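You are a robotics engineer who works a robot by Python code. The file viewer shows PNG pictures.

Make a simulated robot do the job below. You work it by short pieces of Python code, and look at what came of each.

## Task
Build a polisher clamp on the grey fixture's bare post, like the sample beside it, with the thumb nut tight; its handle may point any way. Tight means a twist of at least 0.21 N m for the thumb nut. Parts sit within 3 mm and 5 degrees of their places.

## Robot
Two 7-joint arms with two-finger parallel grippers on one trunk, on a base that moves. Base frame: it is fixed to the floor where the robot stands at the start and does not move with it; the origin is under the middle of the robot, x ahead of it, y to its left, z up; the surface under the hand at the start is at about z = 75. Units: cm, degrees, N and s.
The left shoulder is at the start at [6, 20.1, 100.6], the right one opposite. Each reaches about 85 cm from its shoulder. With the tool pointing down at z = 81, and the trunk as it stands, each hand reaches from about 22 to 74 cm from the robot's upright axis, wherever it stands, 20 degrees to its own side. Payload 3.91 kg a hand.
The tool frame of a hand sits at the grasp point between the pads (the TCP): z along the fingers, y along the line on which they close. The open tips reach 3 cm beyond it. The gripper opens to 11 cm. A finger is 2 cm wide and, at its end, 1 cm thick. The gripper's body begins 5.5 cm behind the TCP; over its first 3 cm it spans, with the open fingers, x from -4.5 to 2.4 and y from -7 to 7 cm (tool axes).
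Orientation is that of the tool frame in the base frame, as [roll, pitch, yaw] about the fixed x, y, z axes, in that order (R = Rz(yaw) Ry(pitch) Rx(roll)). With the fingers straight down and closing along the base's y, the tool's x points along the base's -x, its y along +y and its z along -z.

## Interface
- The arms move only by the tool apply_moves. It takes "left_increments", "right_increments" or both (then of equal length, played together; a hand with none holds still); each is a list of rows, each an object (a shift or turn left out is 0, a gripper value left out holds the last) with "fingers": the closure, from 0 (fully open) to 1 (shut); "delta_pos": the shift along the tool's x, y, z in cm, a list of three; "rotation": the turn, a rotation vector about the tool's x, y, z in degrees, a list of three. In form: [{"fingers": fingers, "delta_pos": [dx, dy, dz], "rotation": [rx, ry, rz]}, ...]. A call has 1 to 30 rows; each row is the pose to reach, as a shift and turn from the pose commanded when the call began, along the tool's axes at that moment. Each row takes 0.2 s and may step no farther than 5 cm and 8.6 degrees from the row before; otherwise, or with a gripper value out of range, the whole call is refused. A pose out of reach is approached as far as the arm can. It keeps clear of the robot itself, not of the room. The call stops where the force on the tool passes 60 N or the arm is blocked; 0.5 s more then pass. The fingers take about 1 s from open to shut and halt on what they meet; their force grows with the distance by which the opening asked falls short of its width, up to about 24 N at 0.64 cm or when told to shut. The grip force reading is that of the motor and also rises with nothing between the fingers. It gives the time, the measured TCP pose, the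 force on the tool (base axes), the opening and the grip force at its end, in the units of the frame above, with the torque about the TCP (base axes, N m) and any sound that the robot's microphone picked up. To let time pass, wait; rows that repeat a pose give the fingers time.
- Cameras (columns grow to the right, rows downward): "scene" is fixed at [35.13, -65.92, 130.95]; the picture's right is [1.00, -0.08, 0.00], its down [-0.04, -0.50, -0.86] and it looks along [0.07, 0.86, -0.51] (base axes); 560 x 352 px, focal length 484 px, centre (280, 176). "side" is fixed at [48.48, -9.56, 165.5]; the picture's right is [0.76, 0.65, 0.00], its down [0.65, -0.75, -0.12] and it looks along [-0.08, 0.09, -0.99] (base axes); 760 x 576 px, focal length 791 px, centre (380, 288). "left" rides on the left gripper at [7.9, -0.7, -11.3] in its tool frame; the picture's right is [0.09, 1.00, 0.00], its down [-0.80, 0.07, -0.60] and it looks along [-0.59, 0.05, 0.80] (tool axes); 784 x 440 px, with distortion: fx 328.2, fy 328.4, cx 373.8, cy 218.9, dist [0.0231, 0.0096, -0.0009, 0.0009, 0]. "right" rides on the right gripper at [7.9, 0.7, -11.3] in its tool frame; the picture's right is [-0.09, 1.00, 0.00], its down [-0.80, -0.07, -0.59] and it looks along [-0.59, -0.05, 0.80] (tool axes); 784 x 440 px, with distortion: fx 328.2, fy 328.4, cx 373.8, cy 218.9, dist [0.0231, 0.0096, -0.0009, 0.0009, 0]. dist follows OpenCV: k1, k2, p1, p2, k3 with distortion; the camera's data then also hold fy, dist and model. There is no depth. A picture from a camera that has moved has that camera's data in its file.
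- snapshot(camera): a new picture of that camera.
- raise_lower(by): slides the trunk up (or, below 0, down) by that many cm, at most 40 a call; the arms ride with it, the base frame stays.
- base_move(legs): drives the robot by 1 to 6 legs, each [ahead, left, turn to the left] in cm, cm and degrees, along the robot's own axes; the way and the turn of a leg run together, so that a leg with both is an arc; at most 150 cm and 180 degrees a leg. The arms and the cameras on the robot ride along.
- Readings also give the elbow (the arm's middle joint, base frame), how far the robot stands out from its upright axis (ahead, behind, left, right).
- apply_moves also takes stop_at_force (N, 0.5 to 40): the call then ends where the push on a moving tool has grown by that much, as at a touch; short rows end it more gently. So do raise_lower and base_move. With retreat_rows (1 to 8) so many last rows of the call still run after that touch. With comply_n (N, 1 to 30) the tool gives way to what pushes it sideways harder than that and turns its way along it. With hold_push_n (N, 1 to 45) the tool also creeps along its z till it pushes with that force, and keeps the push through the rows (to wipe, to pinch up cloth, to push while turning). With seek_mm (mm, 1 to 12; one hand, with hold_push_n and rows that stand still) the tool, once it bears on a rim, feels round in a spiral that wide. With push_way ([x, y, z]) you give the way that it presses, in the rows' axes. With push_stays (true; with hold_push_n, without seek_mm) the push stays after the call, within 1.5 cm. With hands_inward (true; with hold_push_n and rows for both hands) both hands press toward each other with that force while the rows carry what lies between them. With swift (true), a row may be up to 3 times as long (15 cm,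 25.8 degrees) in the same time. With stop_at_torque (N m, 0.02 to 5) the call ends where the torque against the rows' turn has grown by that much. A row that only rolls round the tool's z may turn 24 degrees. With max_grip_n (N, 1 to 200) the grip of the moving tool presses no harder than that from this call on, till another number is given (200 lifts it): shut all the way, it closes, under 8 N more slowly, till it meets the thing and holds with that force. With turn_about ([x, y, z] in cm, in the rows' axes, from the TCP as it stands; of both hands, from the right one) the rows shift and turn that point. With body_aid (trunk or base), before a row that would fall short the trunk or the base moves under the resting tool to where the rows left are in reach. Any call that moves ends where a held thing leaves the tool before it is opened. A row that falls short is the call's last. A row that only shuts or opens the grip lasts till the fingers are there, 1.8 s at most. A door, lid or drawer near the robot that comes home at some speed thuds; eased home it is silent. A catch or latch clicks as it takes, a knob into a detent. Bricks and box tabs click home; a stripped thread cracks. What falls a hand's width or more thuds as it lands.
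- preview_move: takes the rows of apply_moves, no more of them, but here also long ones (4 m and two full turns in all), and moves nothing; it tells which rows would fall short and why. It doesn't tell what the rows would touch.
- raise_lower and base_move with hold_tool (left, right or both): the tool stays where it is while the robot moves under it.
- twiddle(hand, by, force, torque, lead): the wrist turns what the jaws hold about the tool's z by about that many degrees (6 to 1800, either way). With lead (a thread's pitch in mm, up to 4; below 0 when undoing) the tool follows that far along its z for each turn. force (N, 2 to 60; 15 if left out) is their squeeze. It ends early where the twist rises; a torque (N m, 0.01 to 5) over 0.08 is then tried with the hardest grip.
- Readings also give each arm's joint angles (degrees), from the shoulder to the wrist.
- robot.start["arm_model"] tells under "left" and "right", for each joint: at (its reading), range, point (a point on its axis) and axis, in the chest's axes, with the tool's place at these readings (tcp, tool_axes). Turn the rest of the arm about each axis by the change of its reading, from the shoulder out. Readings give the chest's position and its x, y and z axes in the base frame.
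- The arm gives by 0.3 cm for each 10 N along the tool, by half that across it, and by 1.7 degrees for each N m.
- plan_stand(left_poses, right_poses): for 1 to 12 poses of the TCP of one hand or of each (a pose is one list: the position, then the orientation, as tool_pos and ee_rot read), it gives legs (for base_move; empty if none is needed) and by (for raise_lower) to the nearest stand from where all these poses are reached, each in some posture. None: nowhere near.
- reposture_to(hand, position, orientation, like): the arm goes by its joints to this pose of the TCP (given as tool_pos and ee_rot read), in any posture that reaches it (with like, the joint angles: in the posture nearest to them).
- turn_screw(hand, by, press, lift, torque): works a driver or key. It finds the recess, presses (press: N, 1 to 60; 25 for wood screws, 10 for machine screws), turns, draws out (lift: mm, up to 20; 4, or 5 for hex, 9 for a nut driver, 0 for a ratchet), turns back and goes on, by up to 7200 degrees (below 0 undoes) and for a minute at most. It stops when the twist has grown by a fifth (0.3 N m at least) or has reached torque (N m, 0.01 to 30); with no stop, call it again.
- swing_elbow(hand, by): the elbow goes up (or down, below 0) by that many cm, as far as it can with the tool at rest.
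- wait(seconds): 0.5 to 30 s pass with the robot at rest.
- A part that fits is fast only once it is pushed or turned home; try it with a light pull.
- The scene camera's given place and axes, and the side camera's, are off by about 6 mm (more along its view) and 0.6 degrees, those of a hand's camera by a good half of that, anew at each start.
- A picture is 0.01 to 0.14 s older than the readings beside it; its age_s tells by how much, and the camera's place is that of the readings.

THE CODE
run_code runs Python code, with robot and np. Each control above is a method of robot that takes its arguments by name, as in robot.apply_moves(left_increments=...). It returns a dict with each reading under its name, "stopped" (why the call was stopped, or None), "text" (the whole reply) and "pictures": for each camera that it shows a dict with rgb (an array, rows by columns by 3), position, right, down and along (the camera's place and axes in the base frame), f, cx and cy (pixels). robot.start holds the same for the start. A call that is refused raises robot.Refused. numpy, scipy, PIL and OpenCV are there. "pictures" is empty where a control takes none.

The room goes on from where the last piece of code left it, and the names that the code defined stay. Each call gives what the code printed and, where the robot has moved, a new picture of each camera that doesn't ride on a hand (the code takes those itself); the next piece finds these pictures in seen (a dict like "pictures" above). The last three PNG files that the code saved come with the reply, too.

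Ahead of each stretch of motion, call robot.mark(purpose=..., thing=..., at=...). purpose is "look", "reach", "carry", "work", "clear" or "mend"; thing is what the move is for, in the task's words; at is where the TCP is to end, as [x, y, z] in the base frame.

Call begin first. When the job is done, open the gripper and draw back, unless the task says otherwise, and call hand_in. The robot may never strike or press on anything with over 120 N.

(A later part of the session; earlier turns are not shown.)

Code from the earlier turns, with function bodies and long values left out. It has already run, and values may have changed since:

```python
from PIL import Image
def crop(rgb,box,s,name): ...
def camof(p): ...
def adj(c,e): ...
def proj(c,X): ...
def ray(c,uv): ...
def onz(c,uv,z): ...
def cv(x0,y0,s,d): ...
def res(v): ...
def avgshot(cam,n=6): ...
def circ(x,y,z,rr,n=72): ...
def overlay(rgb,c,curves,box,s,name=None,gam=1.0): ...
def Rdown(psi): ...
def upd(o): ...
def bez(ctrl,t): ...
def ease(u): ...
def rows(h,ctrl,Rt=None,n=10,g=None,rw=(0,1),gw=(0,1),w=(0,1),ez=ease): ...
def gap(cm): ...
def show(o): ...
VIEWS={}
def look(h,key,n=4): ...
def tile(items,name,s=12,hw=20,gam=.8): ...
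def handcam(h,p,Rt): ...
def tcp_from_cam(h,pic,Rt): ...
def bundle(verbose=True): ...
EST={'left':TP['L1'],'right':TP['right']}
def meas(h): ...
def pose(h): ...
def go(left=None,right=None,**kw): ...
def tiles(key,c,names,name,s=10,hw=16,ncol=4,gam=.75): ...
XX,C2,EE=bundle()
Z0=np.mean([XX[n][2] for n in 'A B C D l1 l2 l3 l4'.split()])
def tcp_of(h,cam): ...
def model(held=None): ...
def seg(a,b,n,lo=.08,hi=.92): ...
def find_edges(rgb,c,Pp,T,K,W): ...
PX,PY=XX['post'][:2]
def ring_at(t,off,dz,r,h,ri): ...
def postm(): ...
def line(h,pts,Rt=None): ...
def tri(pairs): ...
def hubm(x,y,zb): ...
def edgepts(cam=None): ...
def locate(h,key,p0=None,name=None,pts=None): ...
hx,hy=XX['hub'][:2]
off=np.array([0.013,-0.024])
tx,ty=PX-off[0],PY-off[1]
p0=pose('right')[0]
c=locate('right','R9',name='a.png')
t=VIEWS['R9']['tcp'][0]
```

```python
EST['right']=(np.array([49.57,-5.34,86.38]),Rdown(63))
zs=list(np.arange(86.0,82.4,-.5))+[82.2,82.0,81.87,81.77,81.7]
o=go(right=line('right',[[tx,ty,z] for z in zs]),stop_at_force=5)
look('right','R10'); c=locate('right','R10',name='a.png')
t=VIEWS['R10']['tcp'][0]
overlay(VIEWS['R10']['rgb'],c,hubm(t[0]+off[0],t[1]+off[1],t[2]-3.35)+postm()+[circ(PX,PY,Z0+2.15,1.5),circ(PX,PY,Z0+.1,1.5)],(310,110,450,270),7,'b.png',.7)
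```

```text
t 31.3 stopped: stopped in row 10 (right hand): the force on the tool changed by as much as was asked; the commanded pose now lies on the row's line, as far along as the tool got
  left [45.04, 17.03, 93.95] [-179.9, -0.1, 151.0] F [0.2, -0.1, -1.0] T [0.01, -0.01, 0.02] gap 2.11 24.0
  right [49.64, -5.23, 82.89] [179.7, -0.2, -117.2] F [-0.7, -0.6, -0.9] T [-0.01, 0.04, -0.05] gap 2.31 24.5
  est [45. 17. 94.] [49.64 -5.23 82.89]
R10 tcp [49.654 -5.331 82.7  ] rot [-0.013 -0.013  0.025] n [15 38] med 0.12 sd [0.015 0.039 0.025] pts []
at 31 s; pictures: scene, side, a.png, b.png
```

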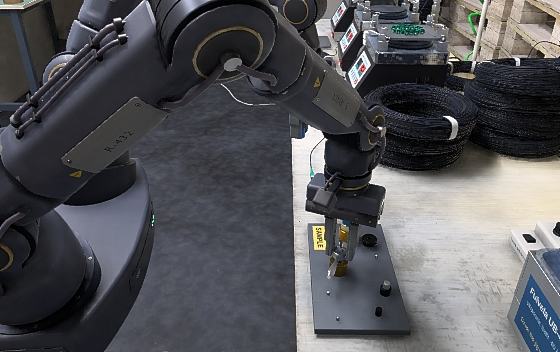

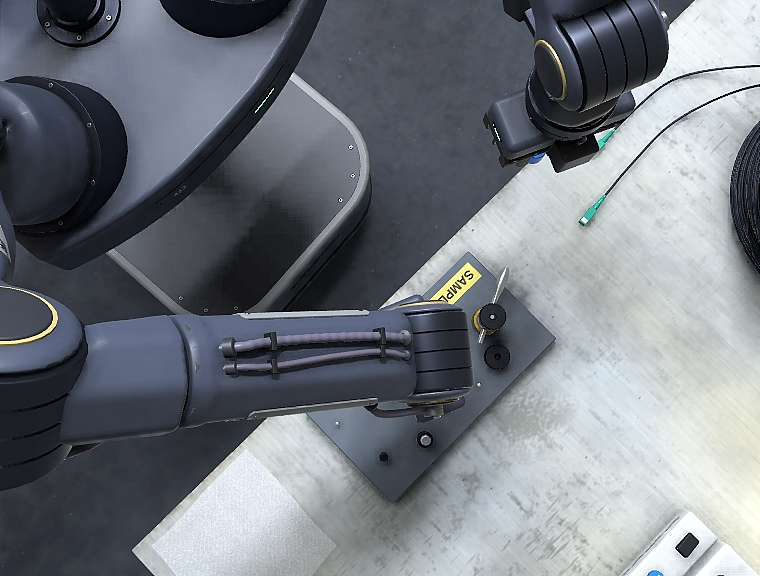

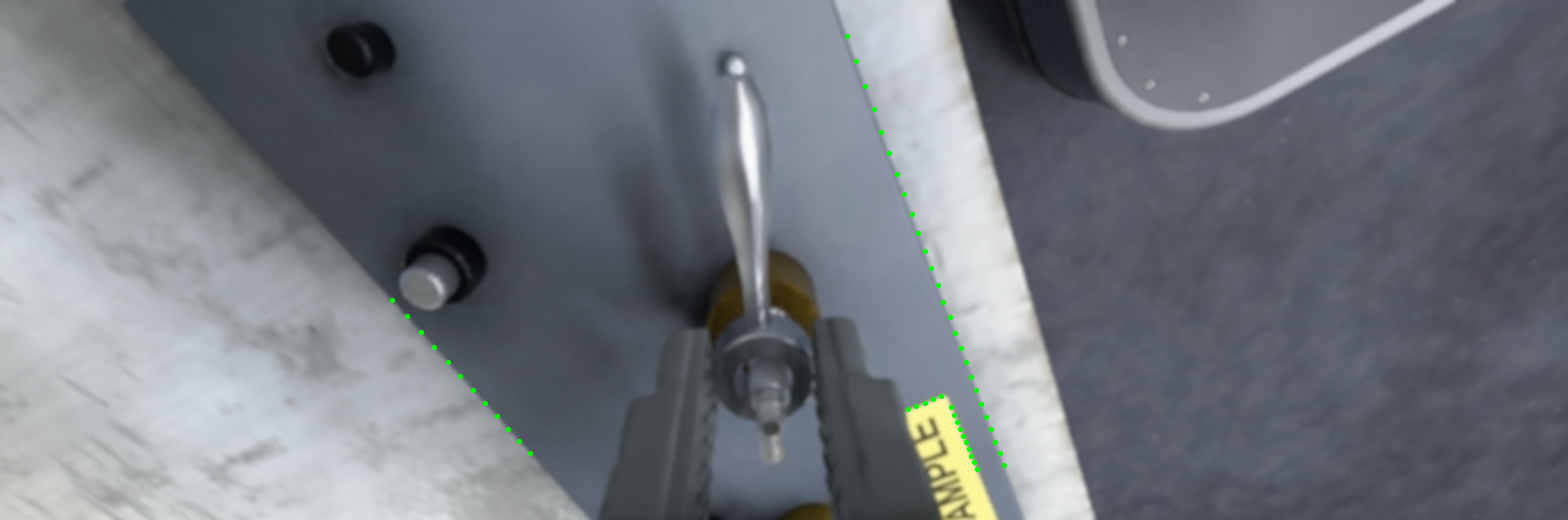

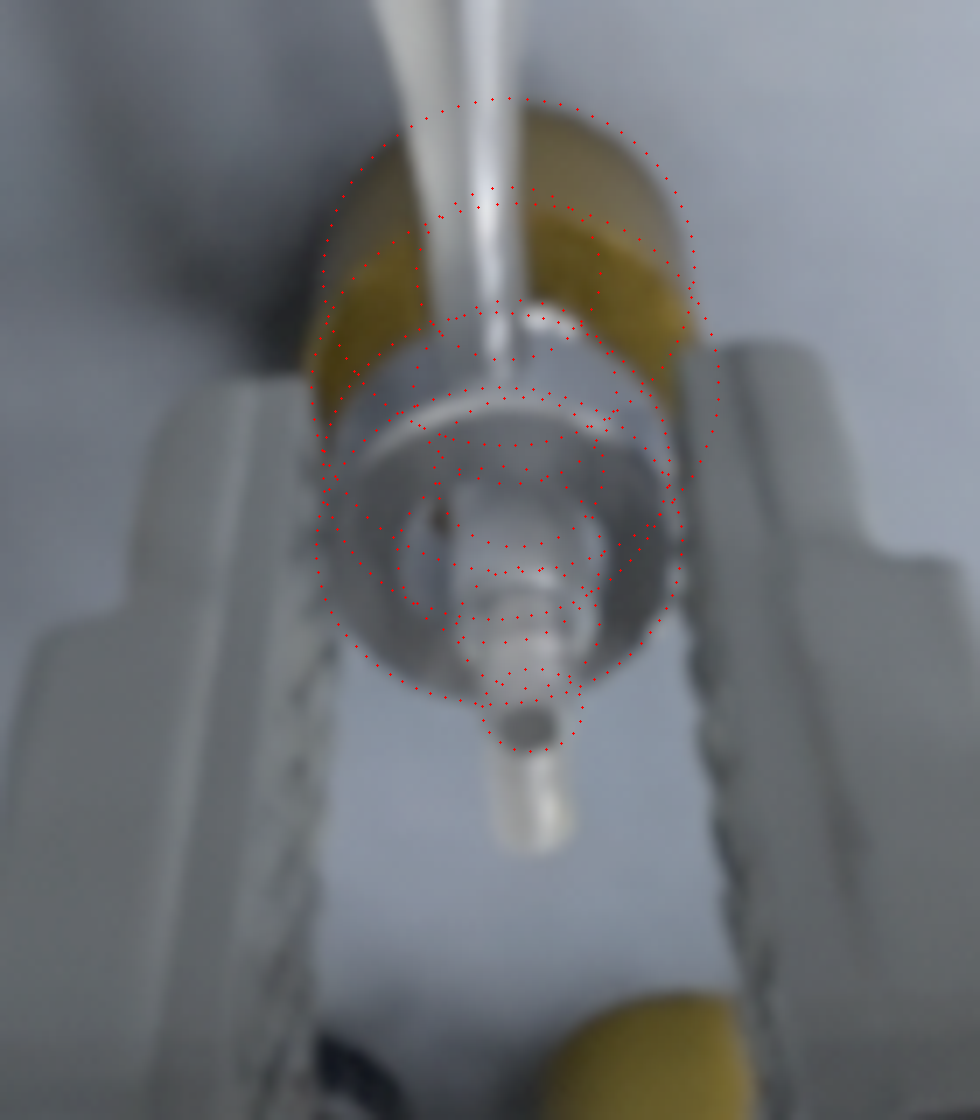

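```python
EST['right']=(np.array([49.654,-5.325,82.74]),Rdown(63))
o=go(right=line('right',[[49.53,-5.32,82.88],[49.48,-5.32,82.92]]))
look('right','R11'); c=locate('right','R11')
t=VIEWS['R11']['tcp'][0]
overlay(VIEWS['R11']['rgb'],c,hubm(t[0]+off[0],t[1]+off[1],t[2]-3.35)[1:]+postm()[3:]+[circ(PX,PY,Z0+2.15,1.5),circ(PX,PY,Z0+.1,1.5)],(330,110,440,240),9,'b.png',.7)
```

```text
t 32.0 stopped: None
  left [45.04, 17.03, 93.95] [-179.9, -0.1, 151.0] F [0.5, 0.0, -0.7] T [0.01, 0.0, 0.02] gap 2.11 23.8
  right [49.16, -5.37, 83.02] [179.9, -0.1, -117.2] F [0.1, -0.5, -0.3] T [0.02, -0.04, 0.01] gap 2.31 24.3
  est [45. 17. 94.] [49.48 -5.32 82.92]
R11 tcp [49.319 -5.316 82.917] rot [-0.011 -0.007 -0.136] n [14 39] med 0.12 sd [0.015 0.04  0.026] pts []
at 32 s; pictures: scene, side, b.png
```

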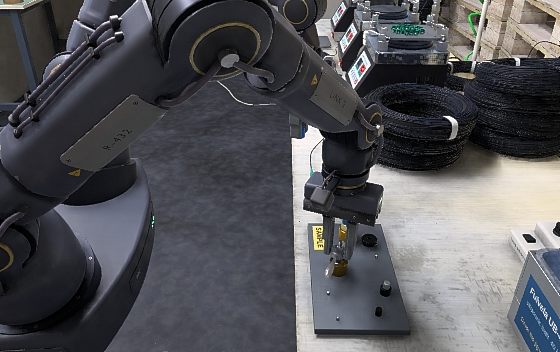

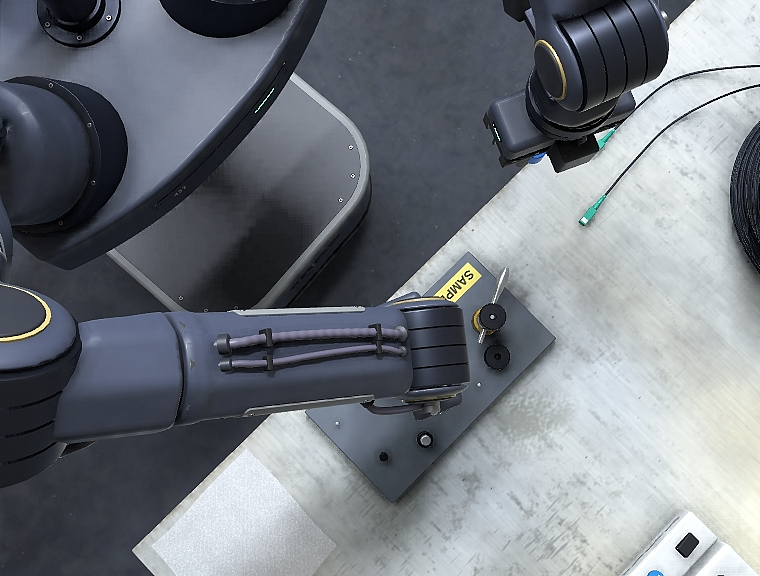

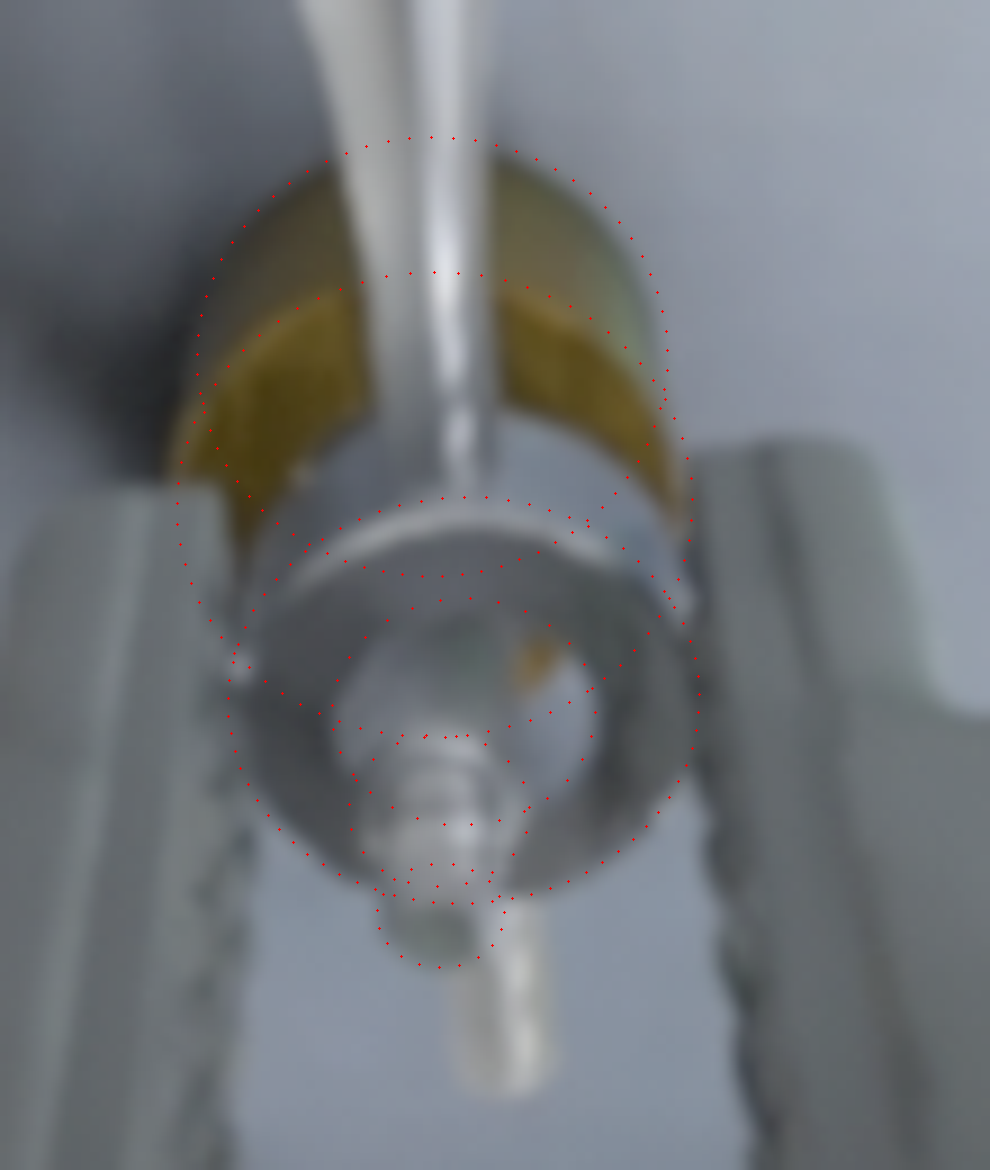

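```python
EST['right']=(np.array([49.319,-5.316,82.93]),Rdown(63))
cx_,cy_=49.485,-5.33
pts=[[49.44,-5.325,82.95],[cx_,cy_,82.93]]+[[cx_,cy_,z] for z in np.arange(82.8,81.66,-.14)]
o=go(right=line('right',pts),stop_at_force=8)
look('right','R12'); c=locate('right','R12')
t=VIEWS['R12']['tcp'][0]
overlay(VIEWS['R12']['rgb'],c,hubm(t[0]+off[0],t[1]+off[1],t[2]-3.35)[1:]+postm()[3:]+[circ(PX,PY,Z0+2.15,1.5),circ(PX,PY,Z0+.1,1.5)],(330,120,440,250),9,'b.png',.7)
```

```text
t 34.5 stopped: None
  left [45.04, 17.03, 93.95] [-179.9, -0.1, 151.0] F [0.2, -0.5, -0.2] T [0.01, 0.01, 0.01] gap 2.11 23.6
  right [49.46, -5.39, 82.0] [179.8, -0.2, -117.2] F [0.7, -1.1, -0.7] T [-0.01, -0.03, -0.02] gap 2.31 24.2
  est [45. 17. 94.] [49.485 -5.33  81.68 ]
R12 tcp [49.479 -5.291 81.731] rot [-0.022 -0.012 -0.156] n [12 36] med 0.12 sd [0.013 0.039 0.025] pts []
at 35 s; pictures: scene, side, b.png
```

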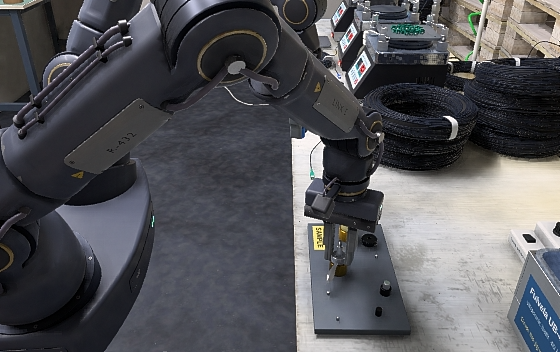

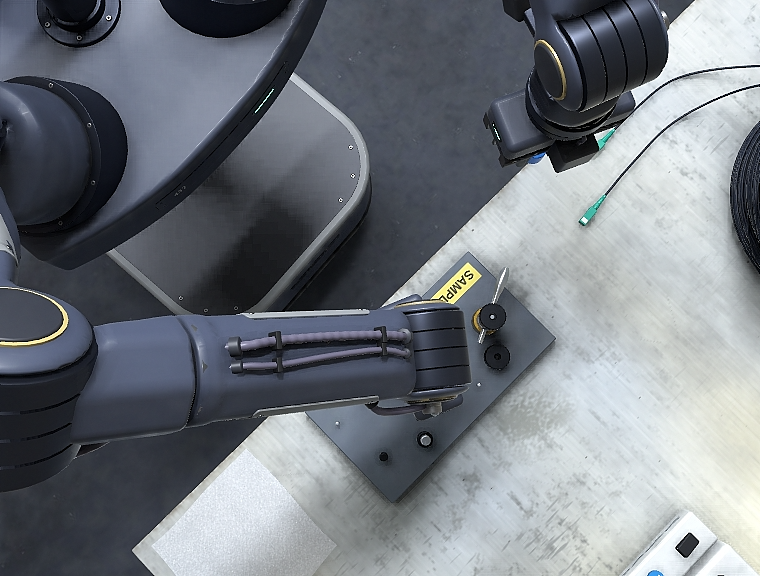

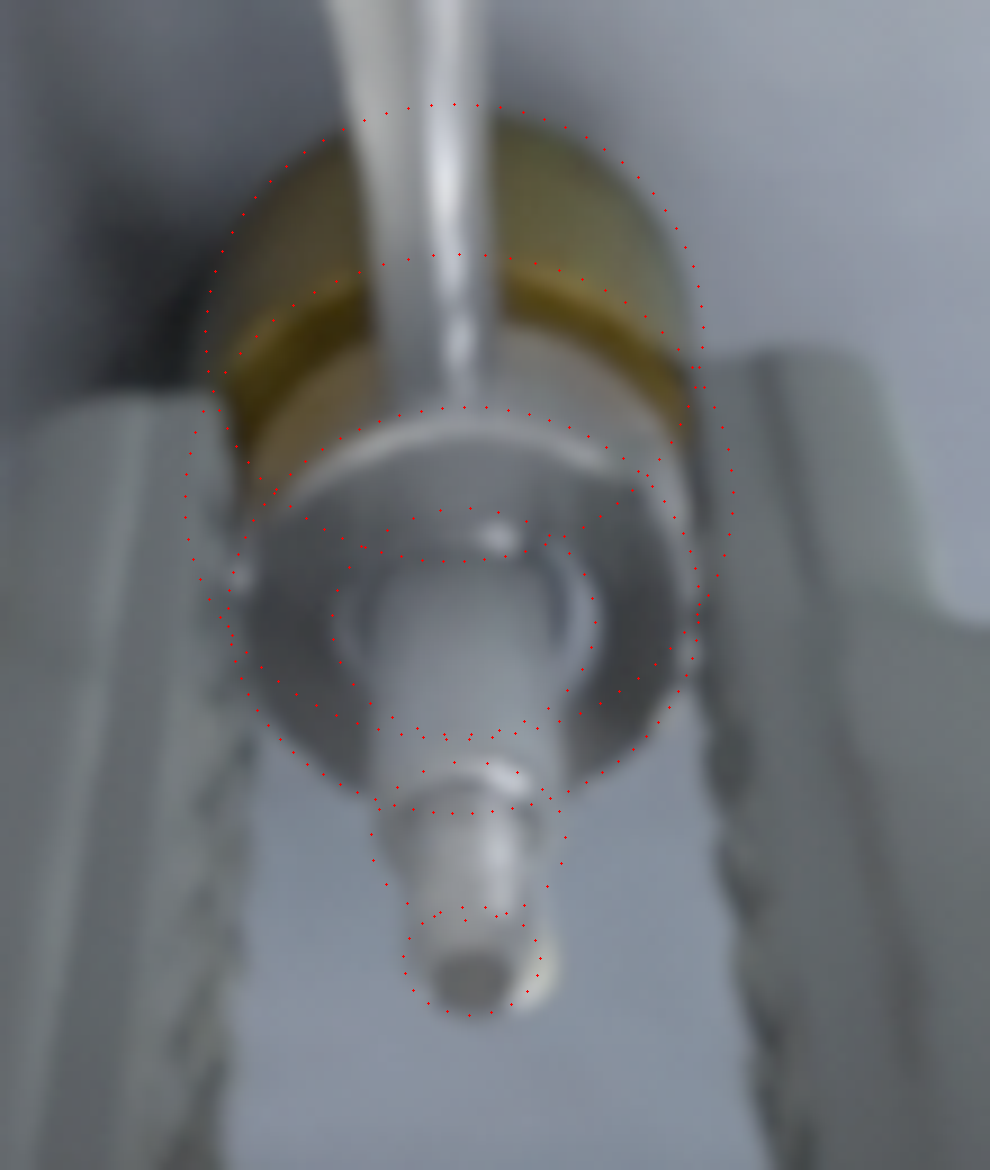

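```python
robot.mark(purpose='carry',thing='handle',at=[cx_,cy_,81.6])
rw_=line('right',[[cx_,cy_,81.58],[cx_,cy_,81.56],[cx_,cy_,81.56]]); rw_[-1]['fingers']=gap(4.3)
o=go(right=rw_)
look('right','R13'); c=locate('right','R13')
overlay(VIEWS['R13']['rgb'],c,hubm(PX,PY,Z0+2.25)+postm()[3:]+[circ(PX,PY,Z0+2.15,1.5),circ(PX,PY,Z0+.1,1.5)],(330,120,440,250),9,'b.png',.7)
c=VIEWS['L3']['cam']; t=VIEWS['L3']['tcp'][0]
bc=onz(c,(290+503/7,90+672/7),Z0+2.0)[0]; offB=(bc-t)[:2]; print(bc,offB,t[2]-Z0)
pL=look('left','L4')
ims=[overlay(VIEWS[k]['rgb'],c,ring_at(t,offB,Z0-t[2],1.1,2.0,.54),(325,135,400,215),9,None,.7) for k in('L3','L4')]
Image.fromarray(np.hstack([np.array(i) for i in ims])).save('a.png')
```

```text
t 35.6 stopped: None
  left [45.04, 17.04, 93.94] [-179.9, -0.1, 151.0] F [0.2, -0.5, -0.8] T [-0.05, 0.03, -0.01] gap 2.11 24.3
  right [49.32, -5.18, 81.77] [-179.8, -0.1, -117.2] F [-1.1, 0.5, -0.4] T [0.02, 0.02, 0.04] gap 4.32 0.0
  est [45. 17. 94.] [49.485 -5.33  81.56 ]
R13 tcp [49.519 -5.333 81.663] rot [-0.017 -0.005 -0.18 ] n [ 0 35] med 0.07 sd [0.022 0.199 0.025] pts []
[47.275 -4.053 78.265] [0.033 0.008] 3.548224010310946
at 36 s; pictures: scene, side, b.png, a.png
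```

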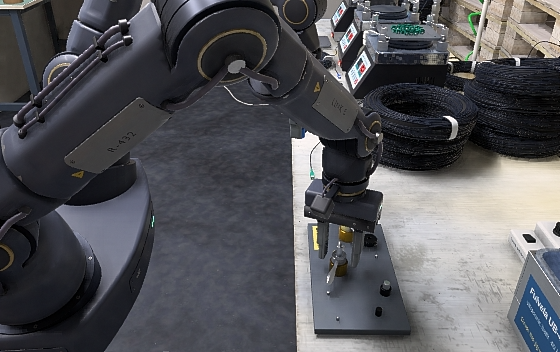

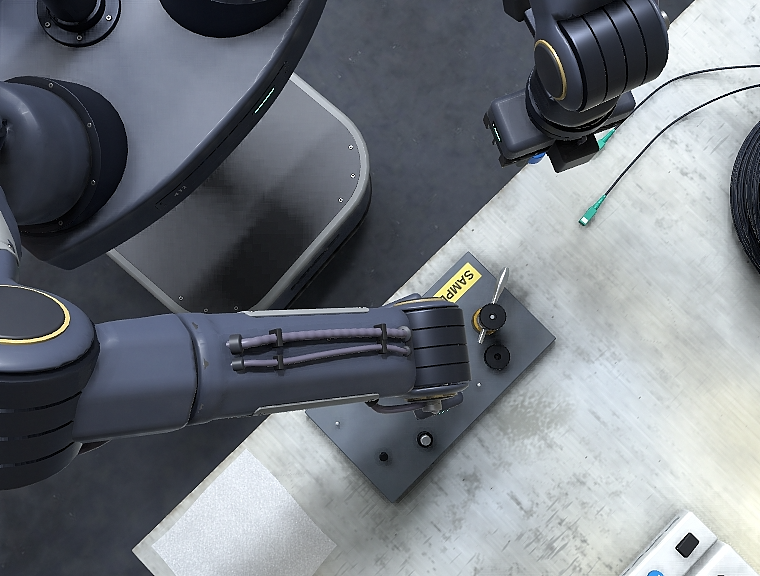

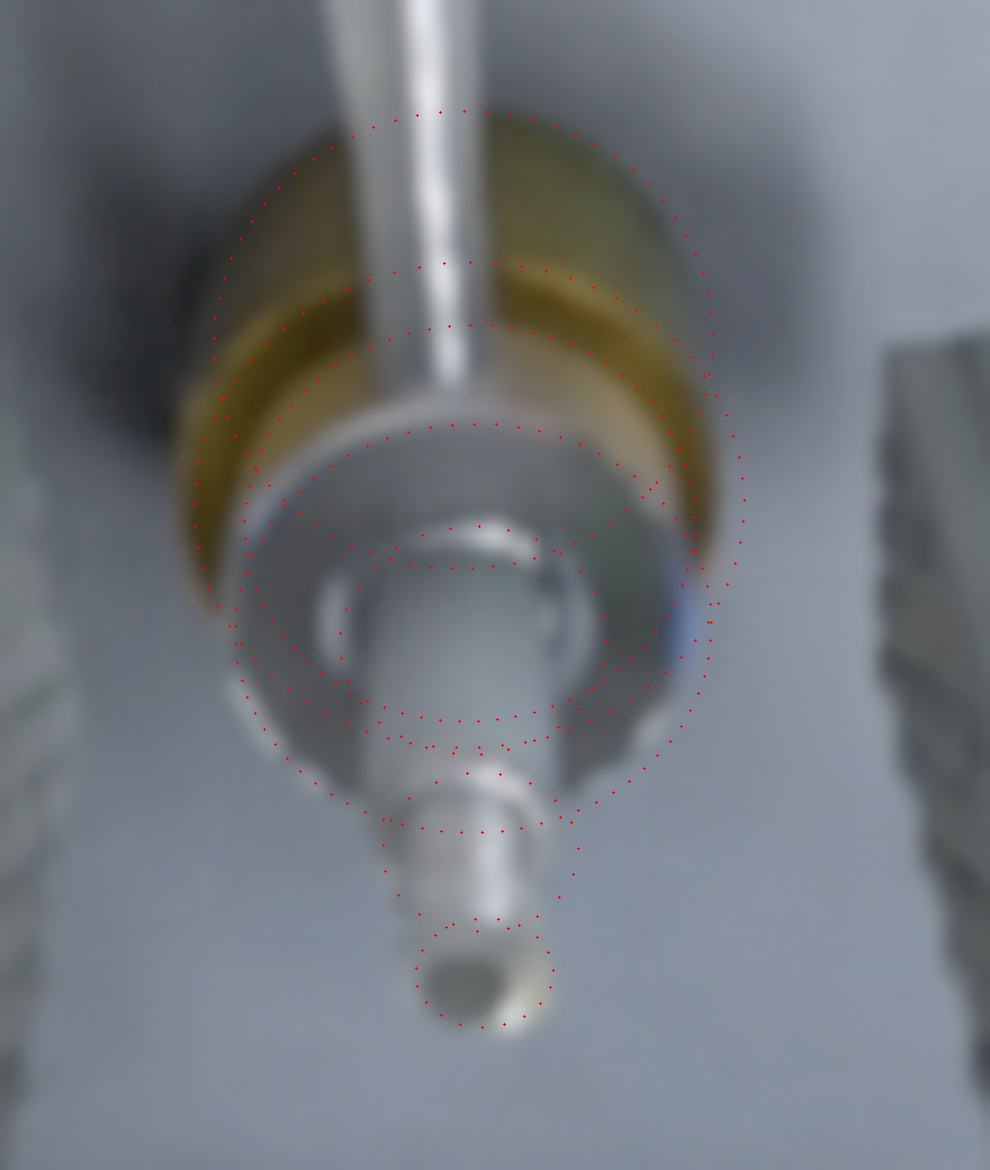

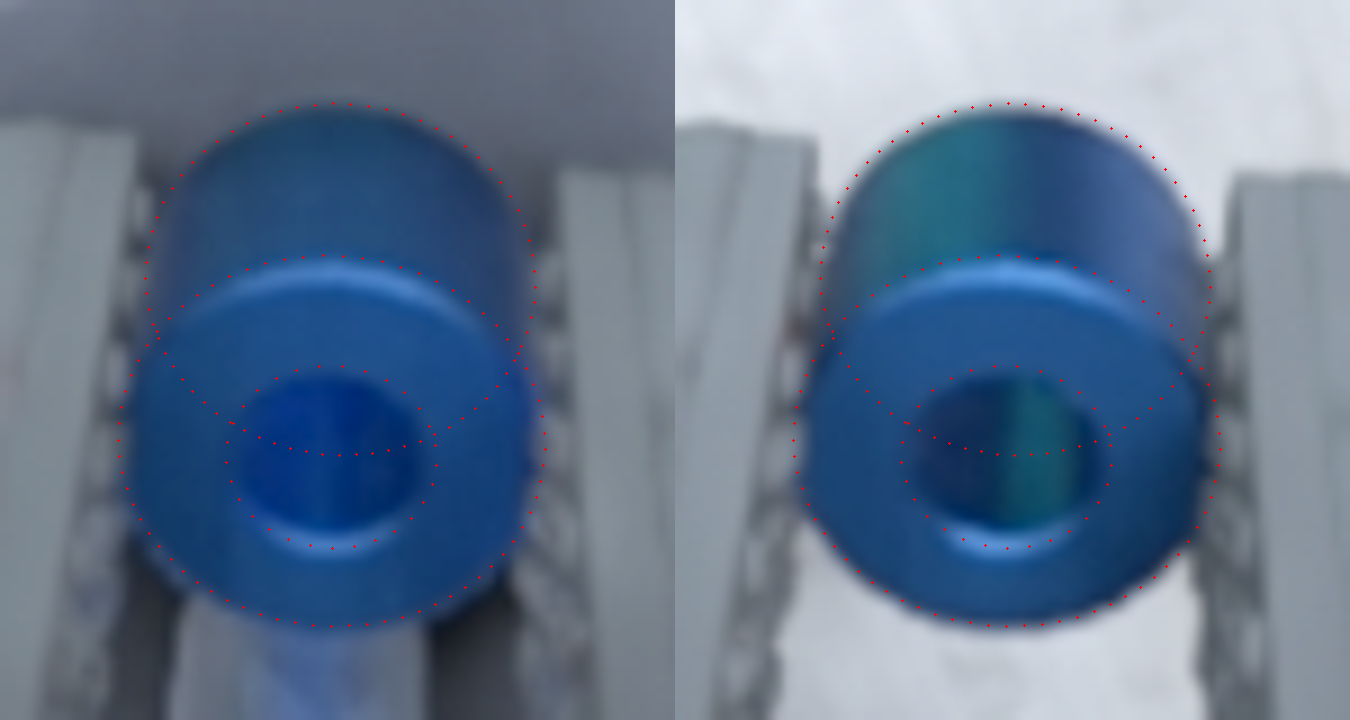

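```python
EST['right']=(np.array([49.485,-5.33,81.62]),Rdown(63))
offB=np.array([0.045,0.0]); tx,ty=PX-offB[0],PY-offB[1]
rr=rows('right',[[49.485,-5.33,93],[47,-12,96],[43,-26,98]],n=17,w=(0,.7))
rl=rows('left',[[47,7,94],[tx,ty,92],[tx,ty,86.55]],n=17,w=(.3,1))
print(robot.preview_move(left_increments=rl,right_increments=rr)['text'])
robot.mark(purpose='carry',thing='blue sleeve (right hand draws back from the handle)',at=[tx,ty,83.25])
o=go(left=rl,right=rr)
look('left','L5'); c=locate('left','L5',name='a.png')
t=VIEWS['L5']['tcp'][0]
overlay(VIEWS['L5']['rgb'],c,ring_at(t,offB,-3.55,1.1,2.0,.54)+hubm(PX,PY,Z0+2.25)[1:]+postm()[3:]+[circ(PX,PY,Z0+2.15,1.5),circ(PX,PY,Z0+.1,1.5)],(305,90,425,220),9,'b.png',.7)
print('target',tx,ty)
```

```text
every row is in reach
t 40.1 stopped: None
  left [49.5, -5.17, 86.37] [-180.0, -0.1, 151.0] F [-0.2, -0.5, 0.0] T [-0.04, 0.01, 0.02] gap 2.11 23.6
  right [42.97, -25.8, 98.2] [-179.8, 0.0, -117.2] F [0.7, 0.0, 0.3] T [-0.05, -0.04, -0.01] gap 4.32 0.0
  est [49.442 -5.344 86.55 ] [ 43. -26.  98.]
L5 tcp [49.423 -5.352 86.273] rot [ 0.151  0.075 -0.019] n [42 62] med 0.07 sd [0.021 0.029 0.012] pts []
target 49.44189940711305 -5.3436626605177935
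at 40 s; pictures: scene, side, a.png, b.png
```

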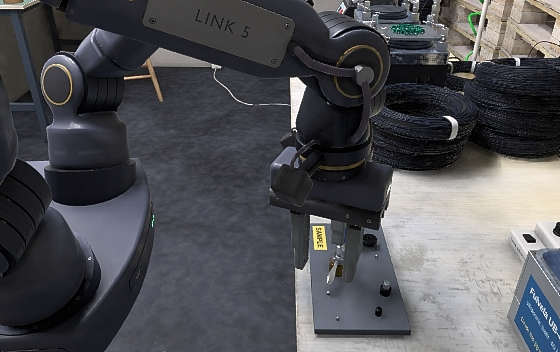

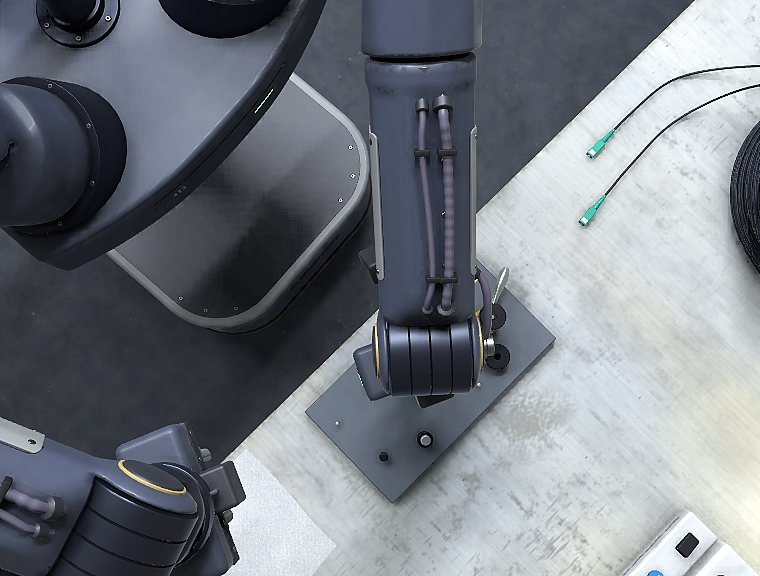

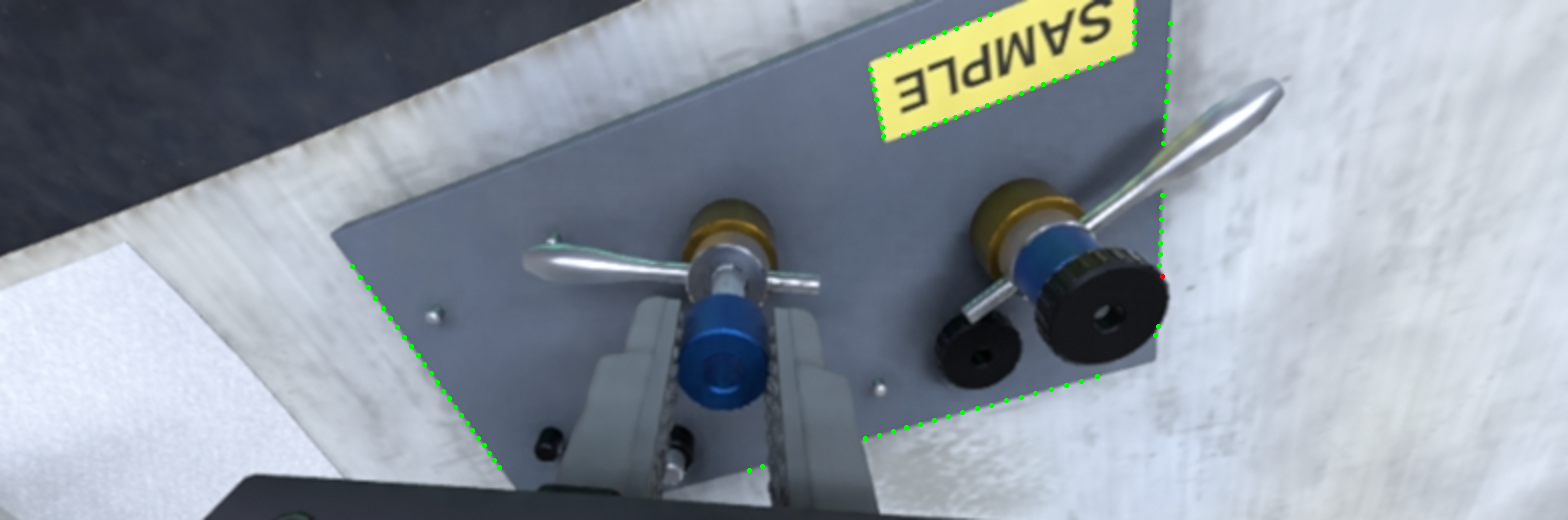

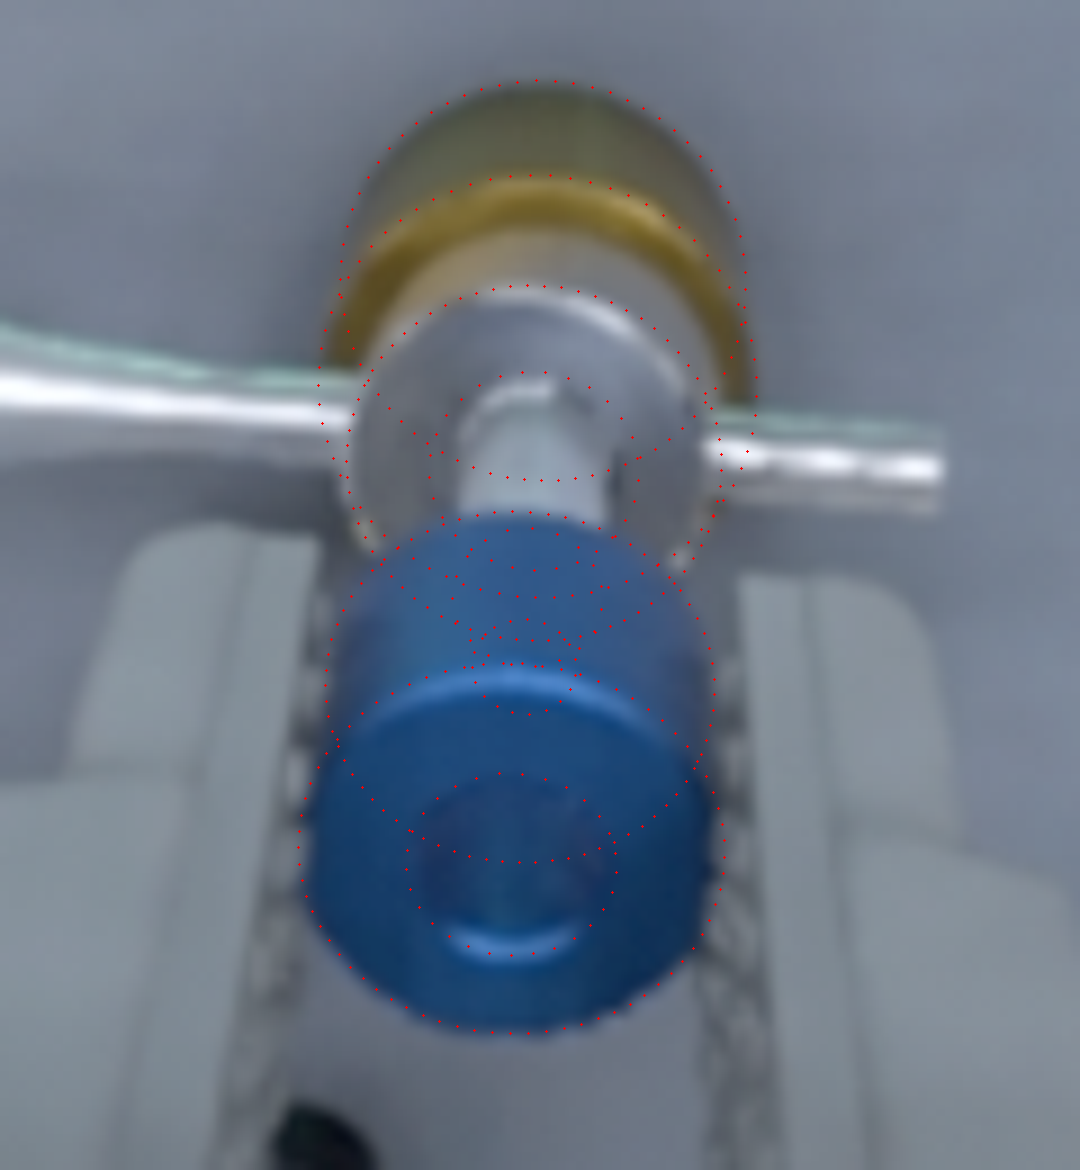

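```python
EST['left']=(np.array([49.43,-5.35,86.33]),Rdown(-29))
zs=[86.1,85.85,85.6,85.4,85.2,85.0,84.8,84.5,84.2,83.9,83.6,83.4,83.25,83.15,83.08]
o=go(left=line('left',[[tx,ty,z] for z in zs]),stop_at_force=8)
look('left','L6'); c=locate('left','L6')
t=VIEWS['L6']['tcp'][0]
overlay(VIEWS['L6']['rgb'],c,ring_at(t,offB,-3.55,1.1,2.0,.54)+hubm(PX,PY,Z0+2.25)[1:2]+postm()[3:]+[circ(PX,PY,Z0+2.15,1.5),circ(PX,PY,Z0+.1,1.5)],(305,100,425,230),9,'b.png',.7)
```

```text
t 43.3 stopped: None
  left [49.45, -5.3, 83.32] [-179.8, -0.2, 151.0] F [-2.6, -2.3, 0.9] T [-0.06, 0.06, 0.01] gap 2.11 23.6
  right [42.95, -25.8, 98.21] [-179.8, 0.0, -117.2] F [0.5, 0.6, -0.3] T [0.0, -0.04, -0.01] gap 4.32 0.1
  est [49.442 -5.344 83.08 ] [ 43. -26.  98.]
L6 tcp [49.483 -5.317 83.294] rot [ 0.118  0.134 -0.022] n [44 47] med 0.09 sd [0.019 0.021 0.01 ] pts []
at 43 s; pictures: scene, side, b.png
```

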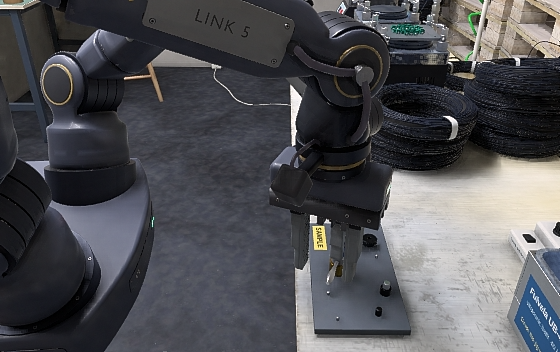

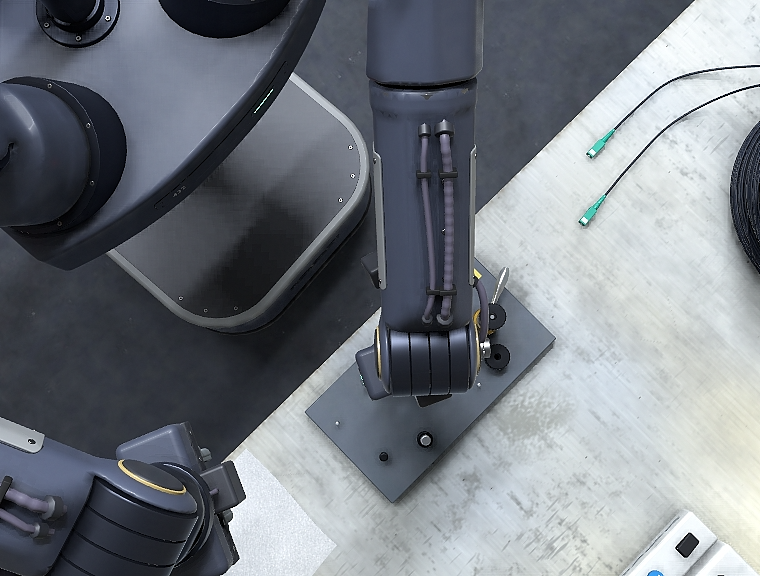

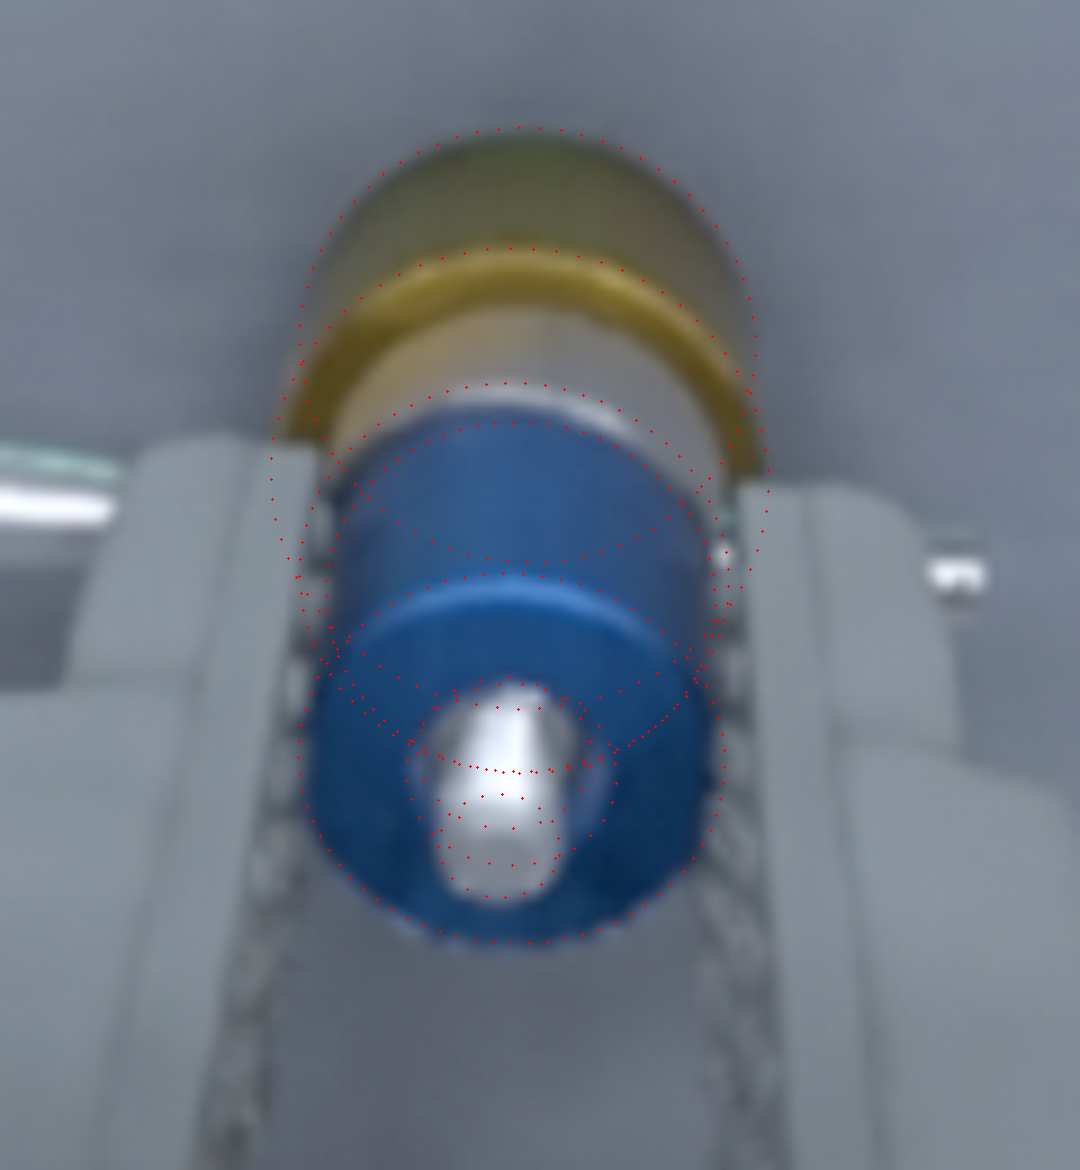

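```python
nx,ny=XX['nut'][:2]
robot.mark(purpose='clear',thing='blue sleeve',at=[49.48,-5.32,86.5])
o=go(left=[{'fingers':gap(4.3)}])
EST['left']=(np.array([49.51,-5.29,83.2]),Rdown(-29))
robot.mark(purpose='reach',thing='thumb nut',at=[nx,ny,79.75])
o=go(left=rows('left',[[49.51,-5.29,89],[nx-.3,ny-.3,91],[nx,ny,82.3]],n=12))
look('left','L7'); c=locate('left','L7',name='a.png')
def nutm(x,y,zb): return [circ(x,y,zb+.6,1.42),circ(x,y,zb+1.42,1.42),circ(x,y,zb+1.5,.36,24)]
overlay(VIEWS['L7']['rgb'],c,nutm(nx,ny,Z0),(305,100,425,230),9,'b.png',.55)
```

```text
t 44.5 stopped: None
  left [49.55, -5.16, 83.39] [-179.9, -0.2, 151.0] F [0.7, 0.1, 0.0] T [0.0, -0.02, 0.01] gap 4.23 0.0
  right [42.98, -25.78, 98.21] [-179.8, 0.0, -117.2] F [-0.1, -0.1, -0.4] T [0.02, 0.04, 0.02] gap 4.32 0.1
  est [49.442 -5.344 83.08 ] [ 43. -26.  98.]
t 47.2 stopped: None
  left [56.15, 1.29, 82.29] [-179.9, -0.2, 151.0] F [-0.5, 0.2, 0.6] T [0.0, -0.01, 0.0] gap 4.23 0.1
  right [42.85, -25.97, 98.05] [-179.8, 0.0, -117.2] F [0.9, 0.1, -0.1] T [-0.02, 0.01, 0.0] gap 4.32 0.0
  est [56.21   1.171 82.3  ] [ 43. -26.  98.]
L7 tcp [56.241  1.127 82.239] rot [0.016 0.015 0.007] n [ 0 30] med 0.08 sd [0.026 0.02  0.029] pts []
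at 47 s; pictures: scene, side, a.png, b.png
```

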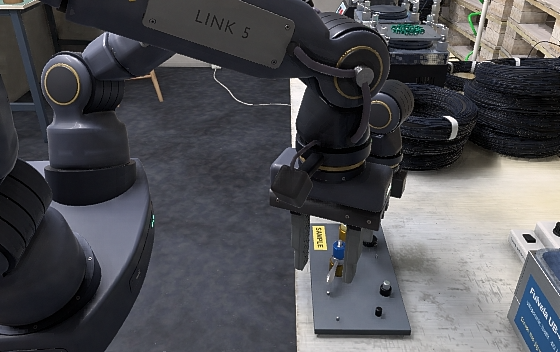

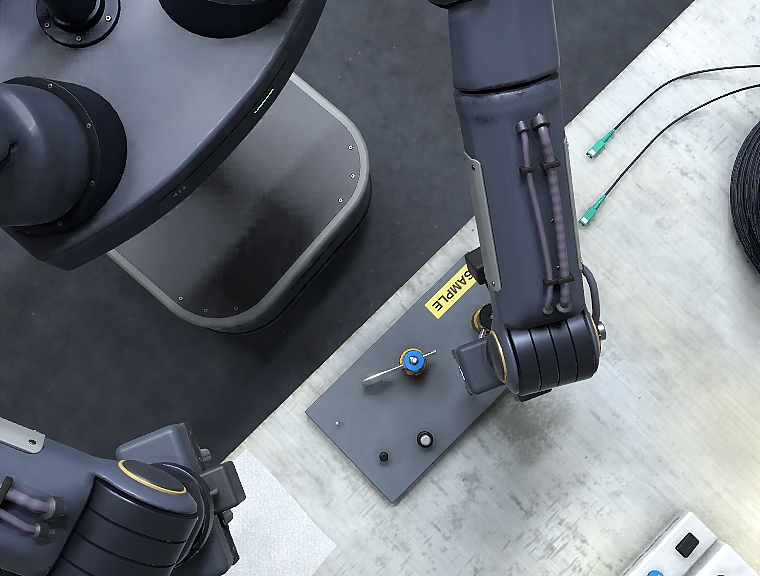

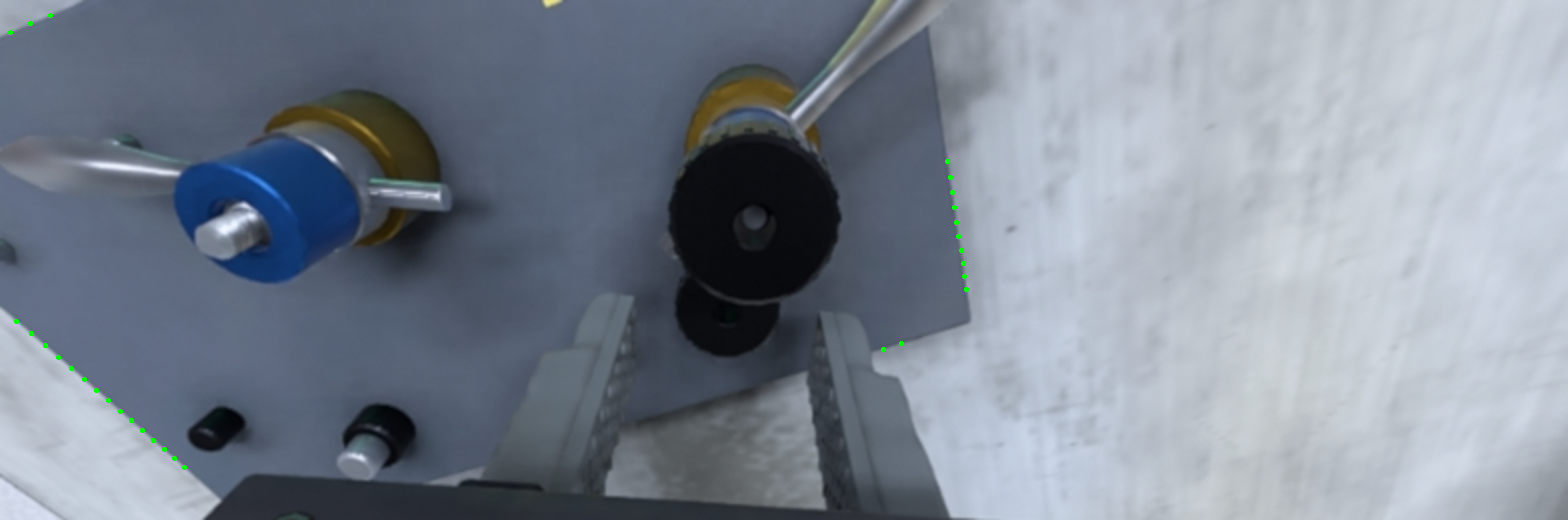

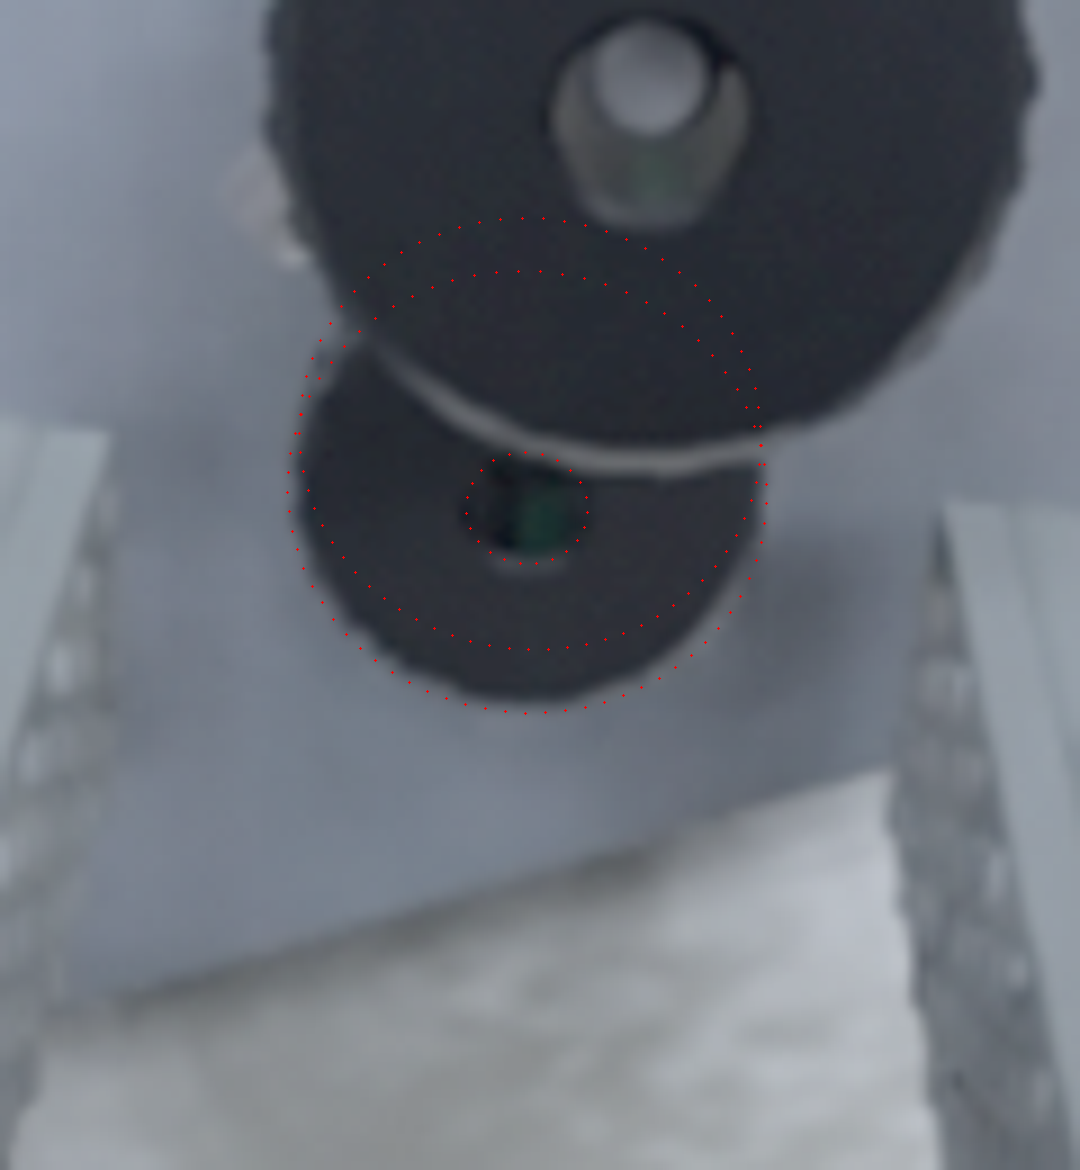

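```python
EST['left']=(np.array([56.235,1.135,82.26]),Rdown(-29))
o=go(left=rows('left',[[nx,ny,79.72]],n=5))
look('left','L8'); c=locate('left','L8')
o=go(left=[{'fingers':1.0}])
look('left','L9'); c=locate('left','L9',p0=VIEWS['L8']['tcp'][0],name='a.png')
overlay(VIEWS['L9']['rgb'],c,nutm(nx,ny,Z0),(305,120,425,250),9,'b.png',.55)
```

```text
t 48.5 stopped: None
  left [56.23, 1.15, 79.83] [-179.9, -0.2, 151.0] F [-0.9, -1.1, 0.3] T [0.02, 0.0, 0.02] gap 4.23 0.0
  right [42.86, -25.97, 98.05] [-179.8, 0.0, -117.2] F [0.5, 0.7, 0.2] T [0.03, -0.02, 0.02] gap 4.32 0.0
  est [56.21   1.171 79.72 ] [ 43. -26.  98.]
L8 tcp [56.334  1.185 79.767] rot [ 0.005 -0.008  0.018] n [ 0 16] med 0.08 sd [0.053 0.017 0.037] pts []
t 49.8 stopped: None
  left [56.18, 1.16, 79.87] [-180.0, -0.2, 151.0] F [0.7, 0.1, -0.3] T [0.01, -0.02, 0.02] gap 2.71 23.9
  right [42.86, -25.97, 98.05] [-179.8, 0.0, -117.2] F [-0.8, -0.2, 0.4] T [0.0, -0.02, 0.02] gap 4.32 0.1
  est [56.21   1.171 79.72 ] [ 43. -26.  98.]
L9 tcp [56.327  1.206 79.771] rot [ 0.    -0.003  0.023] n [ 0 21] med 0.09 sd [0.042 0.017 0.036] pts []
at 50 s; pictures: scene, side, a.png, b.png
```

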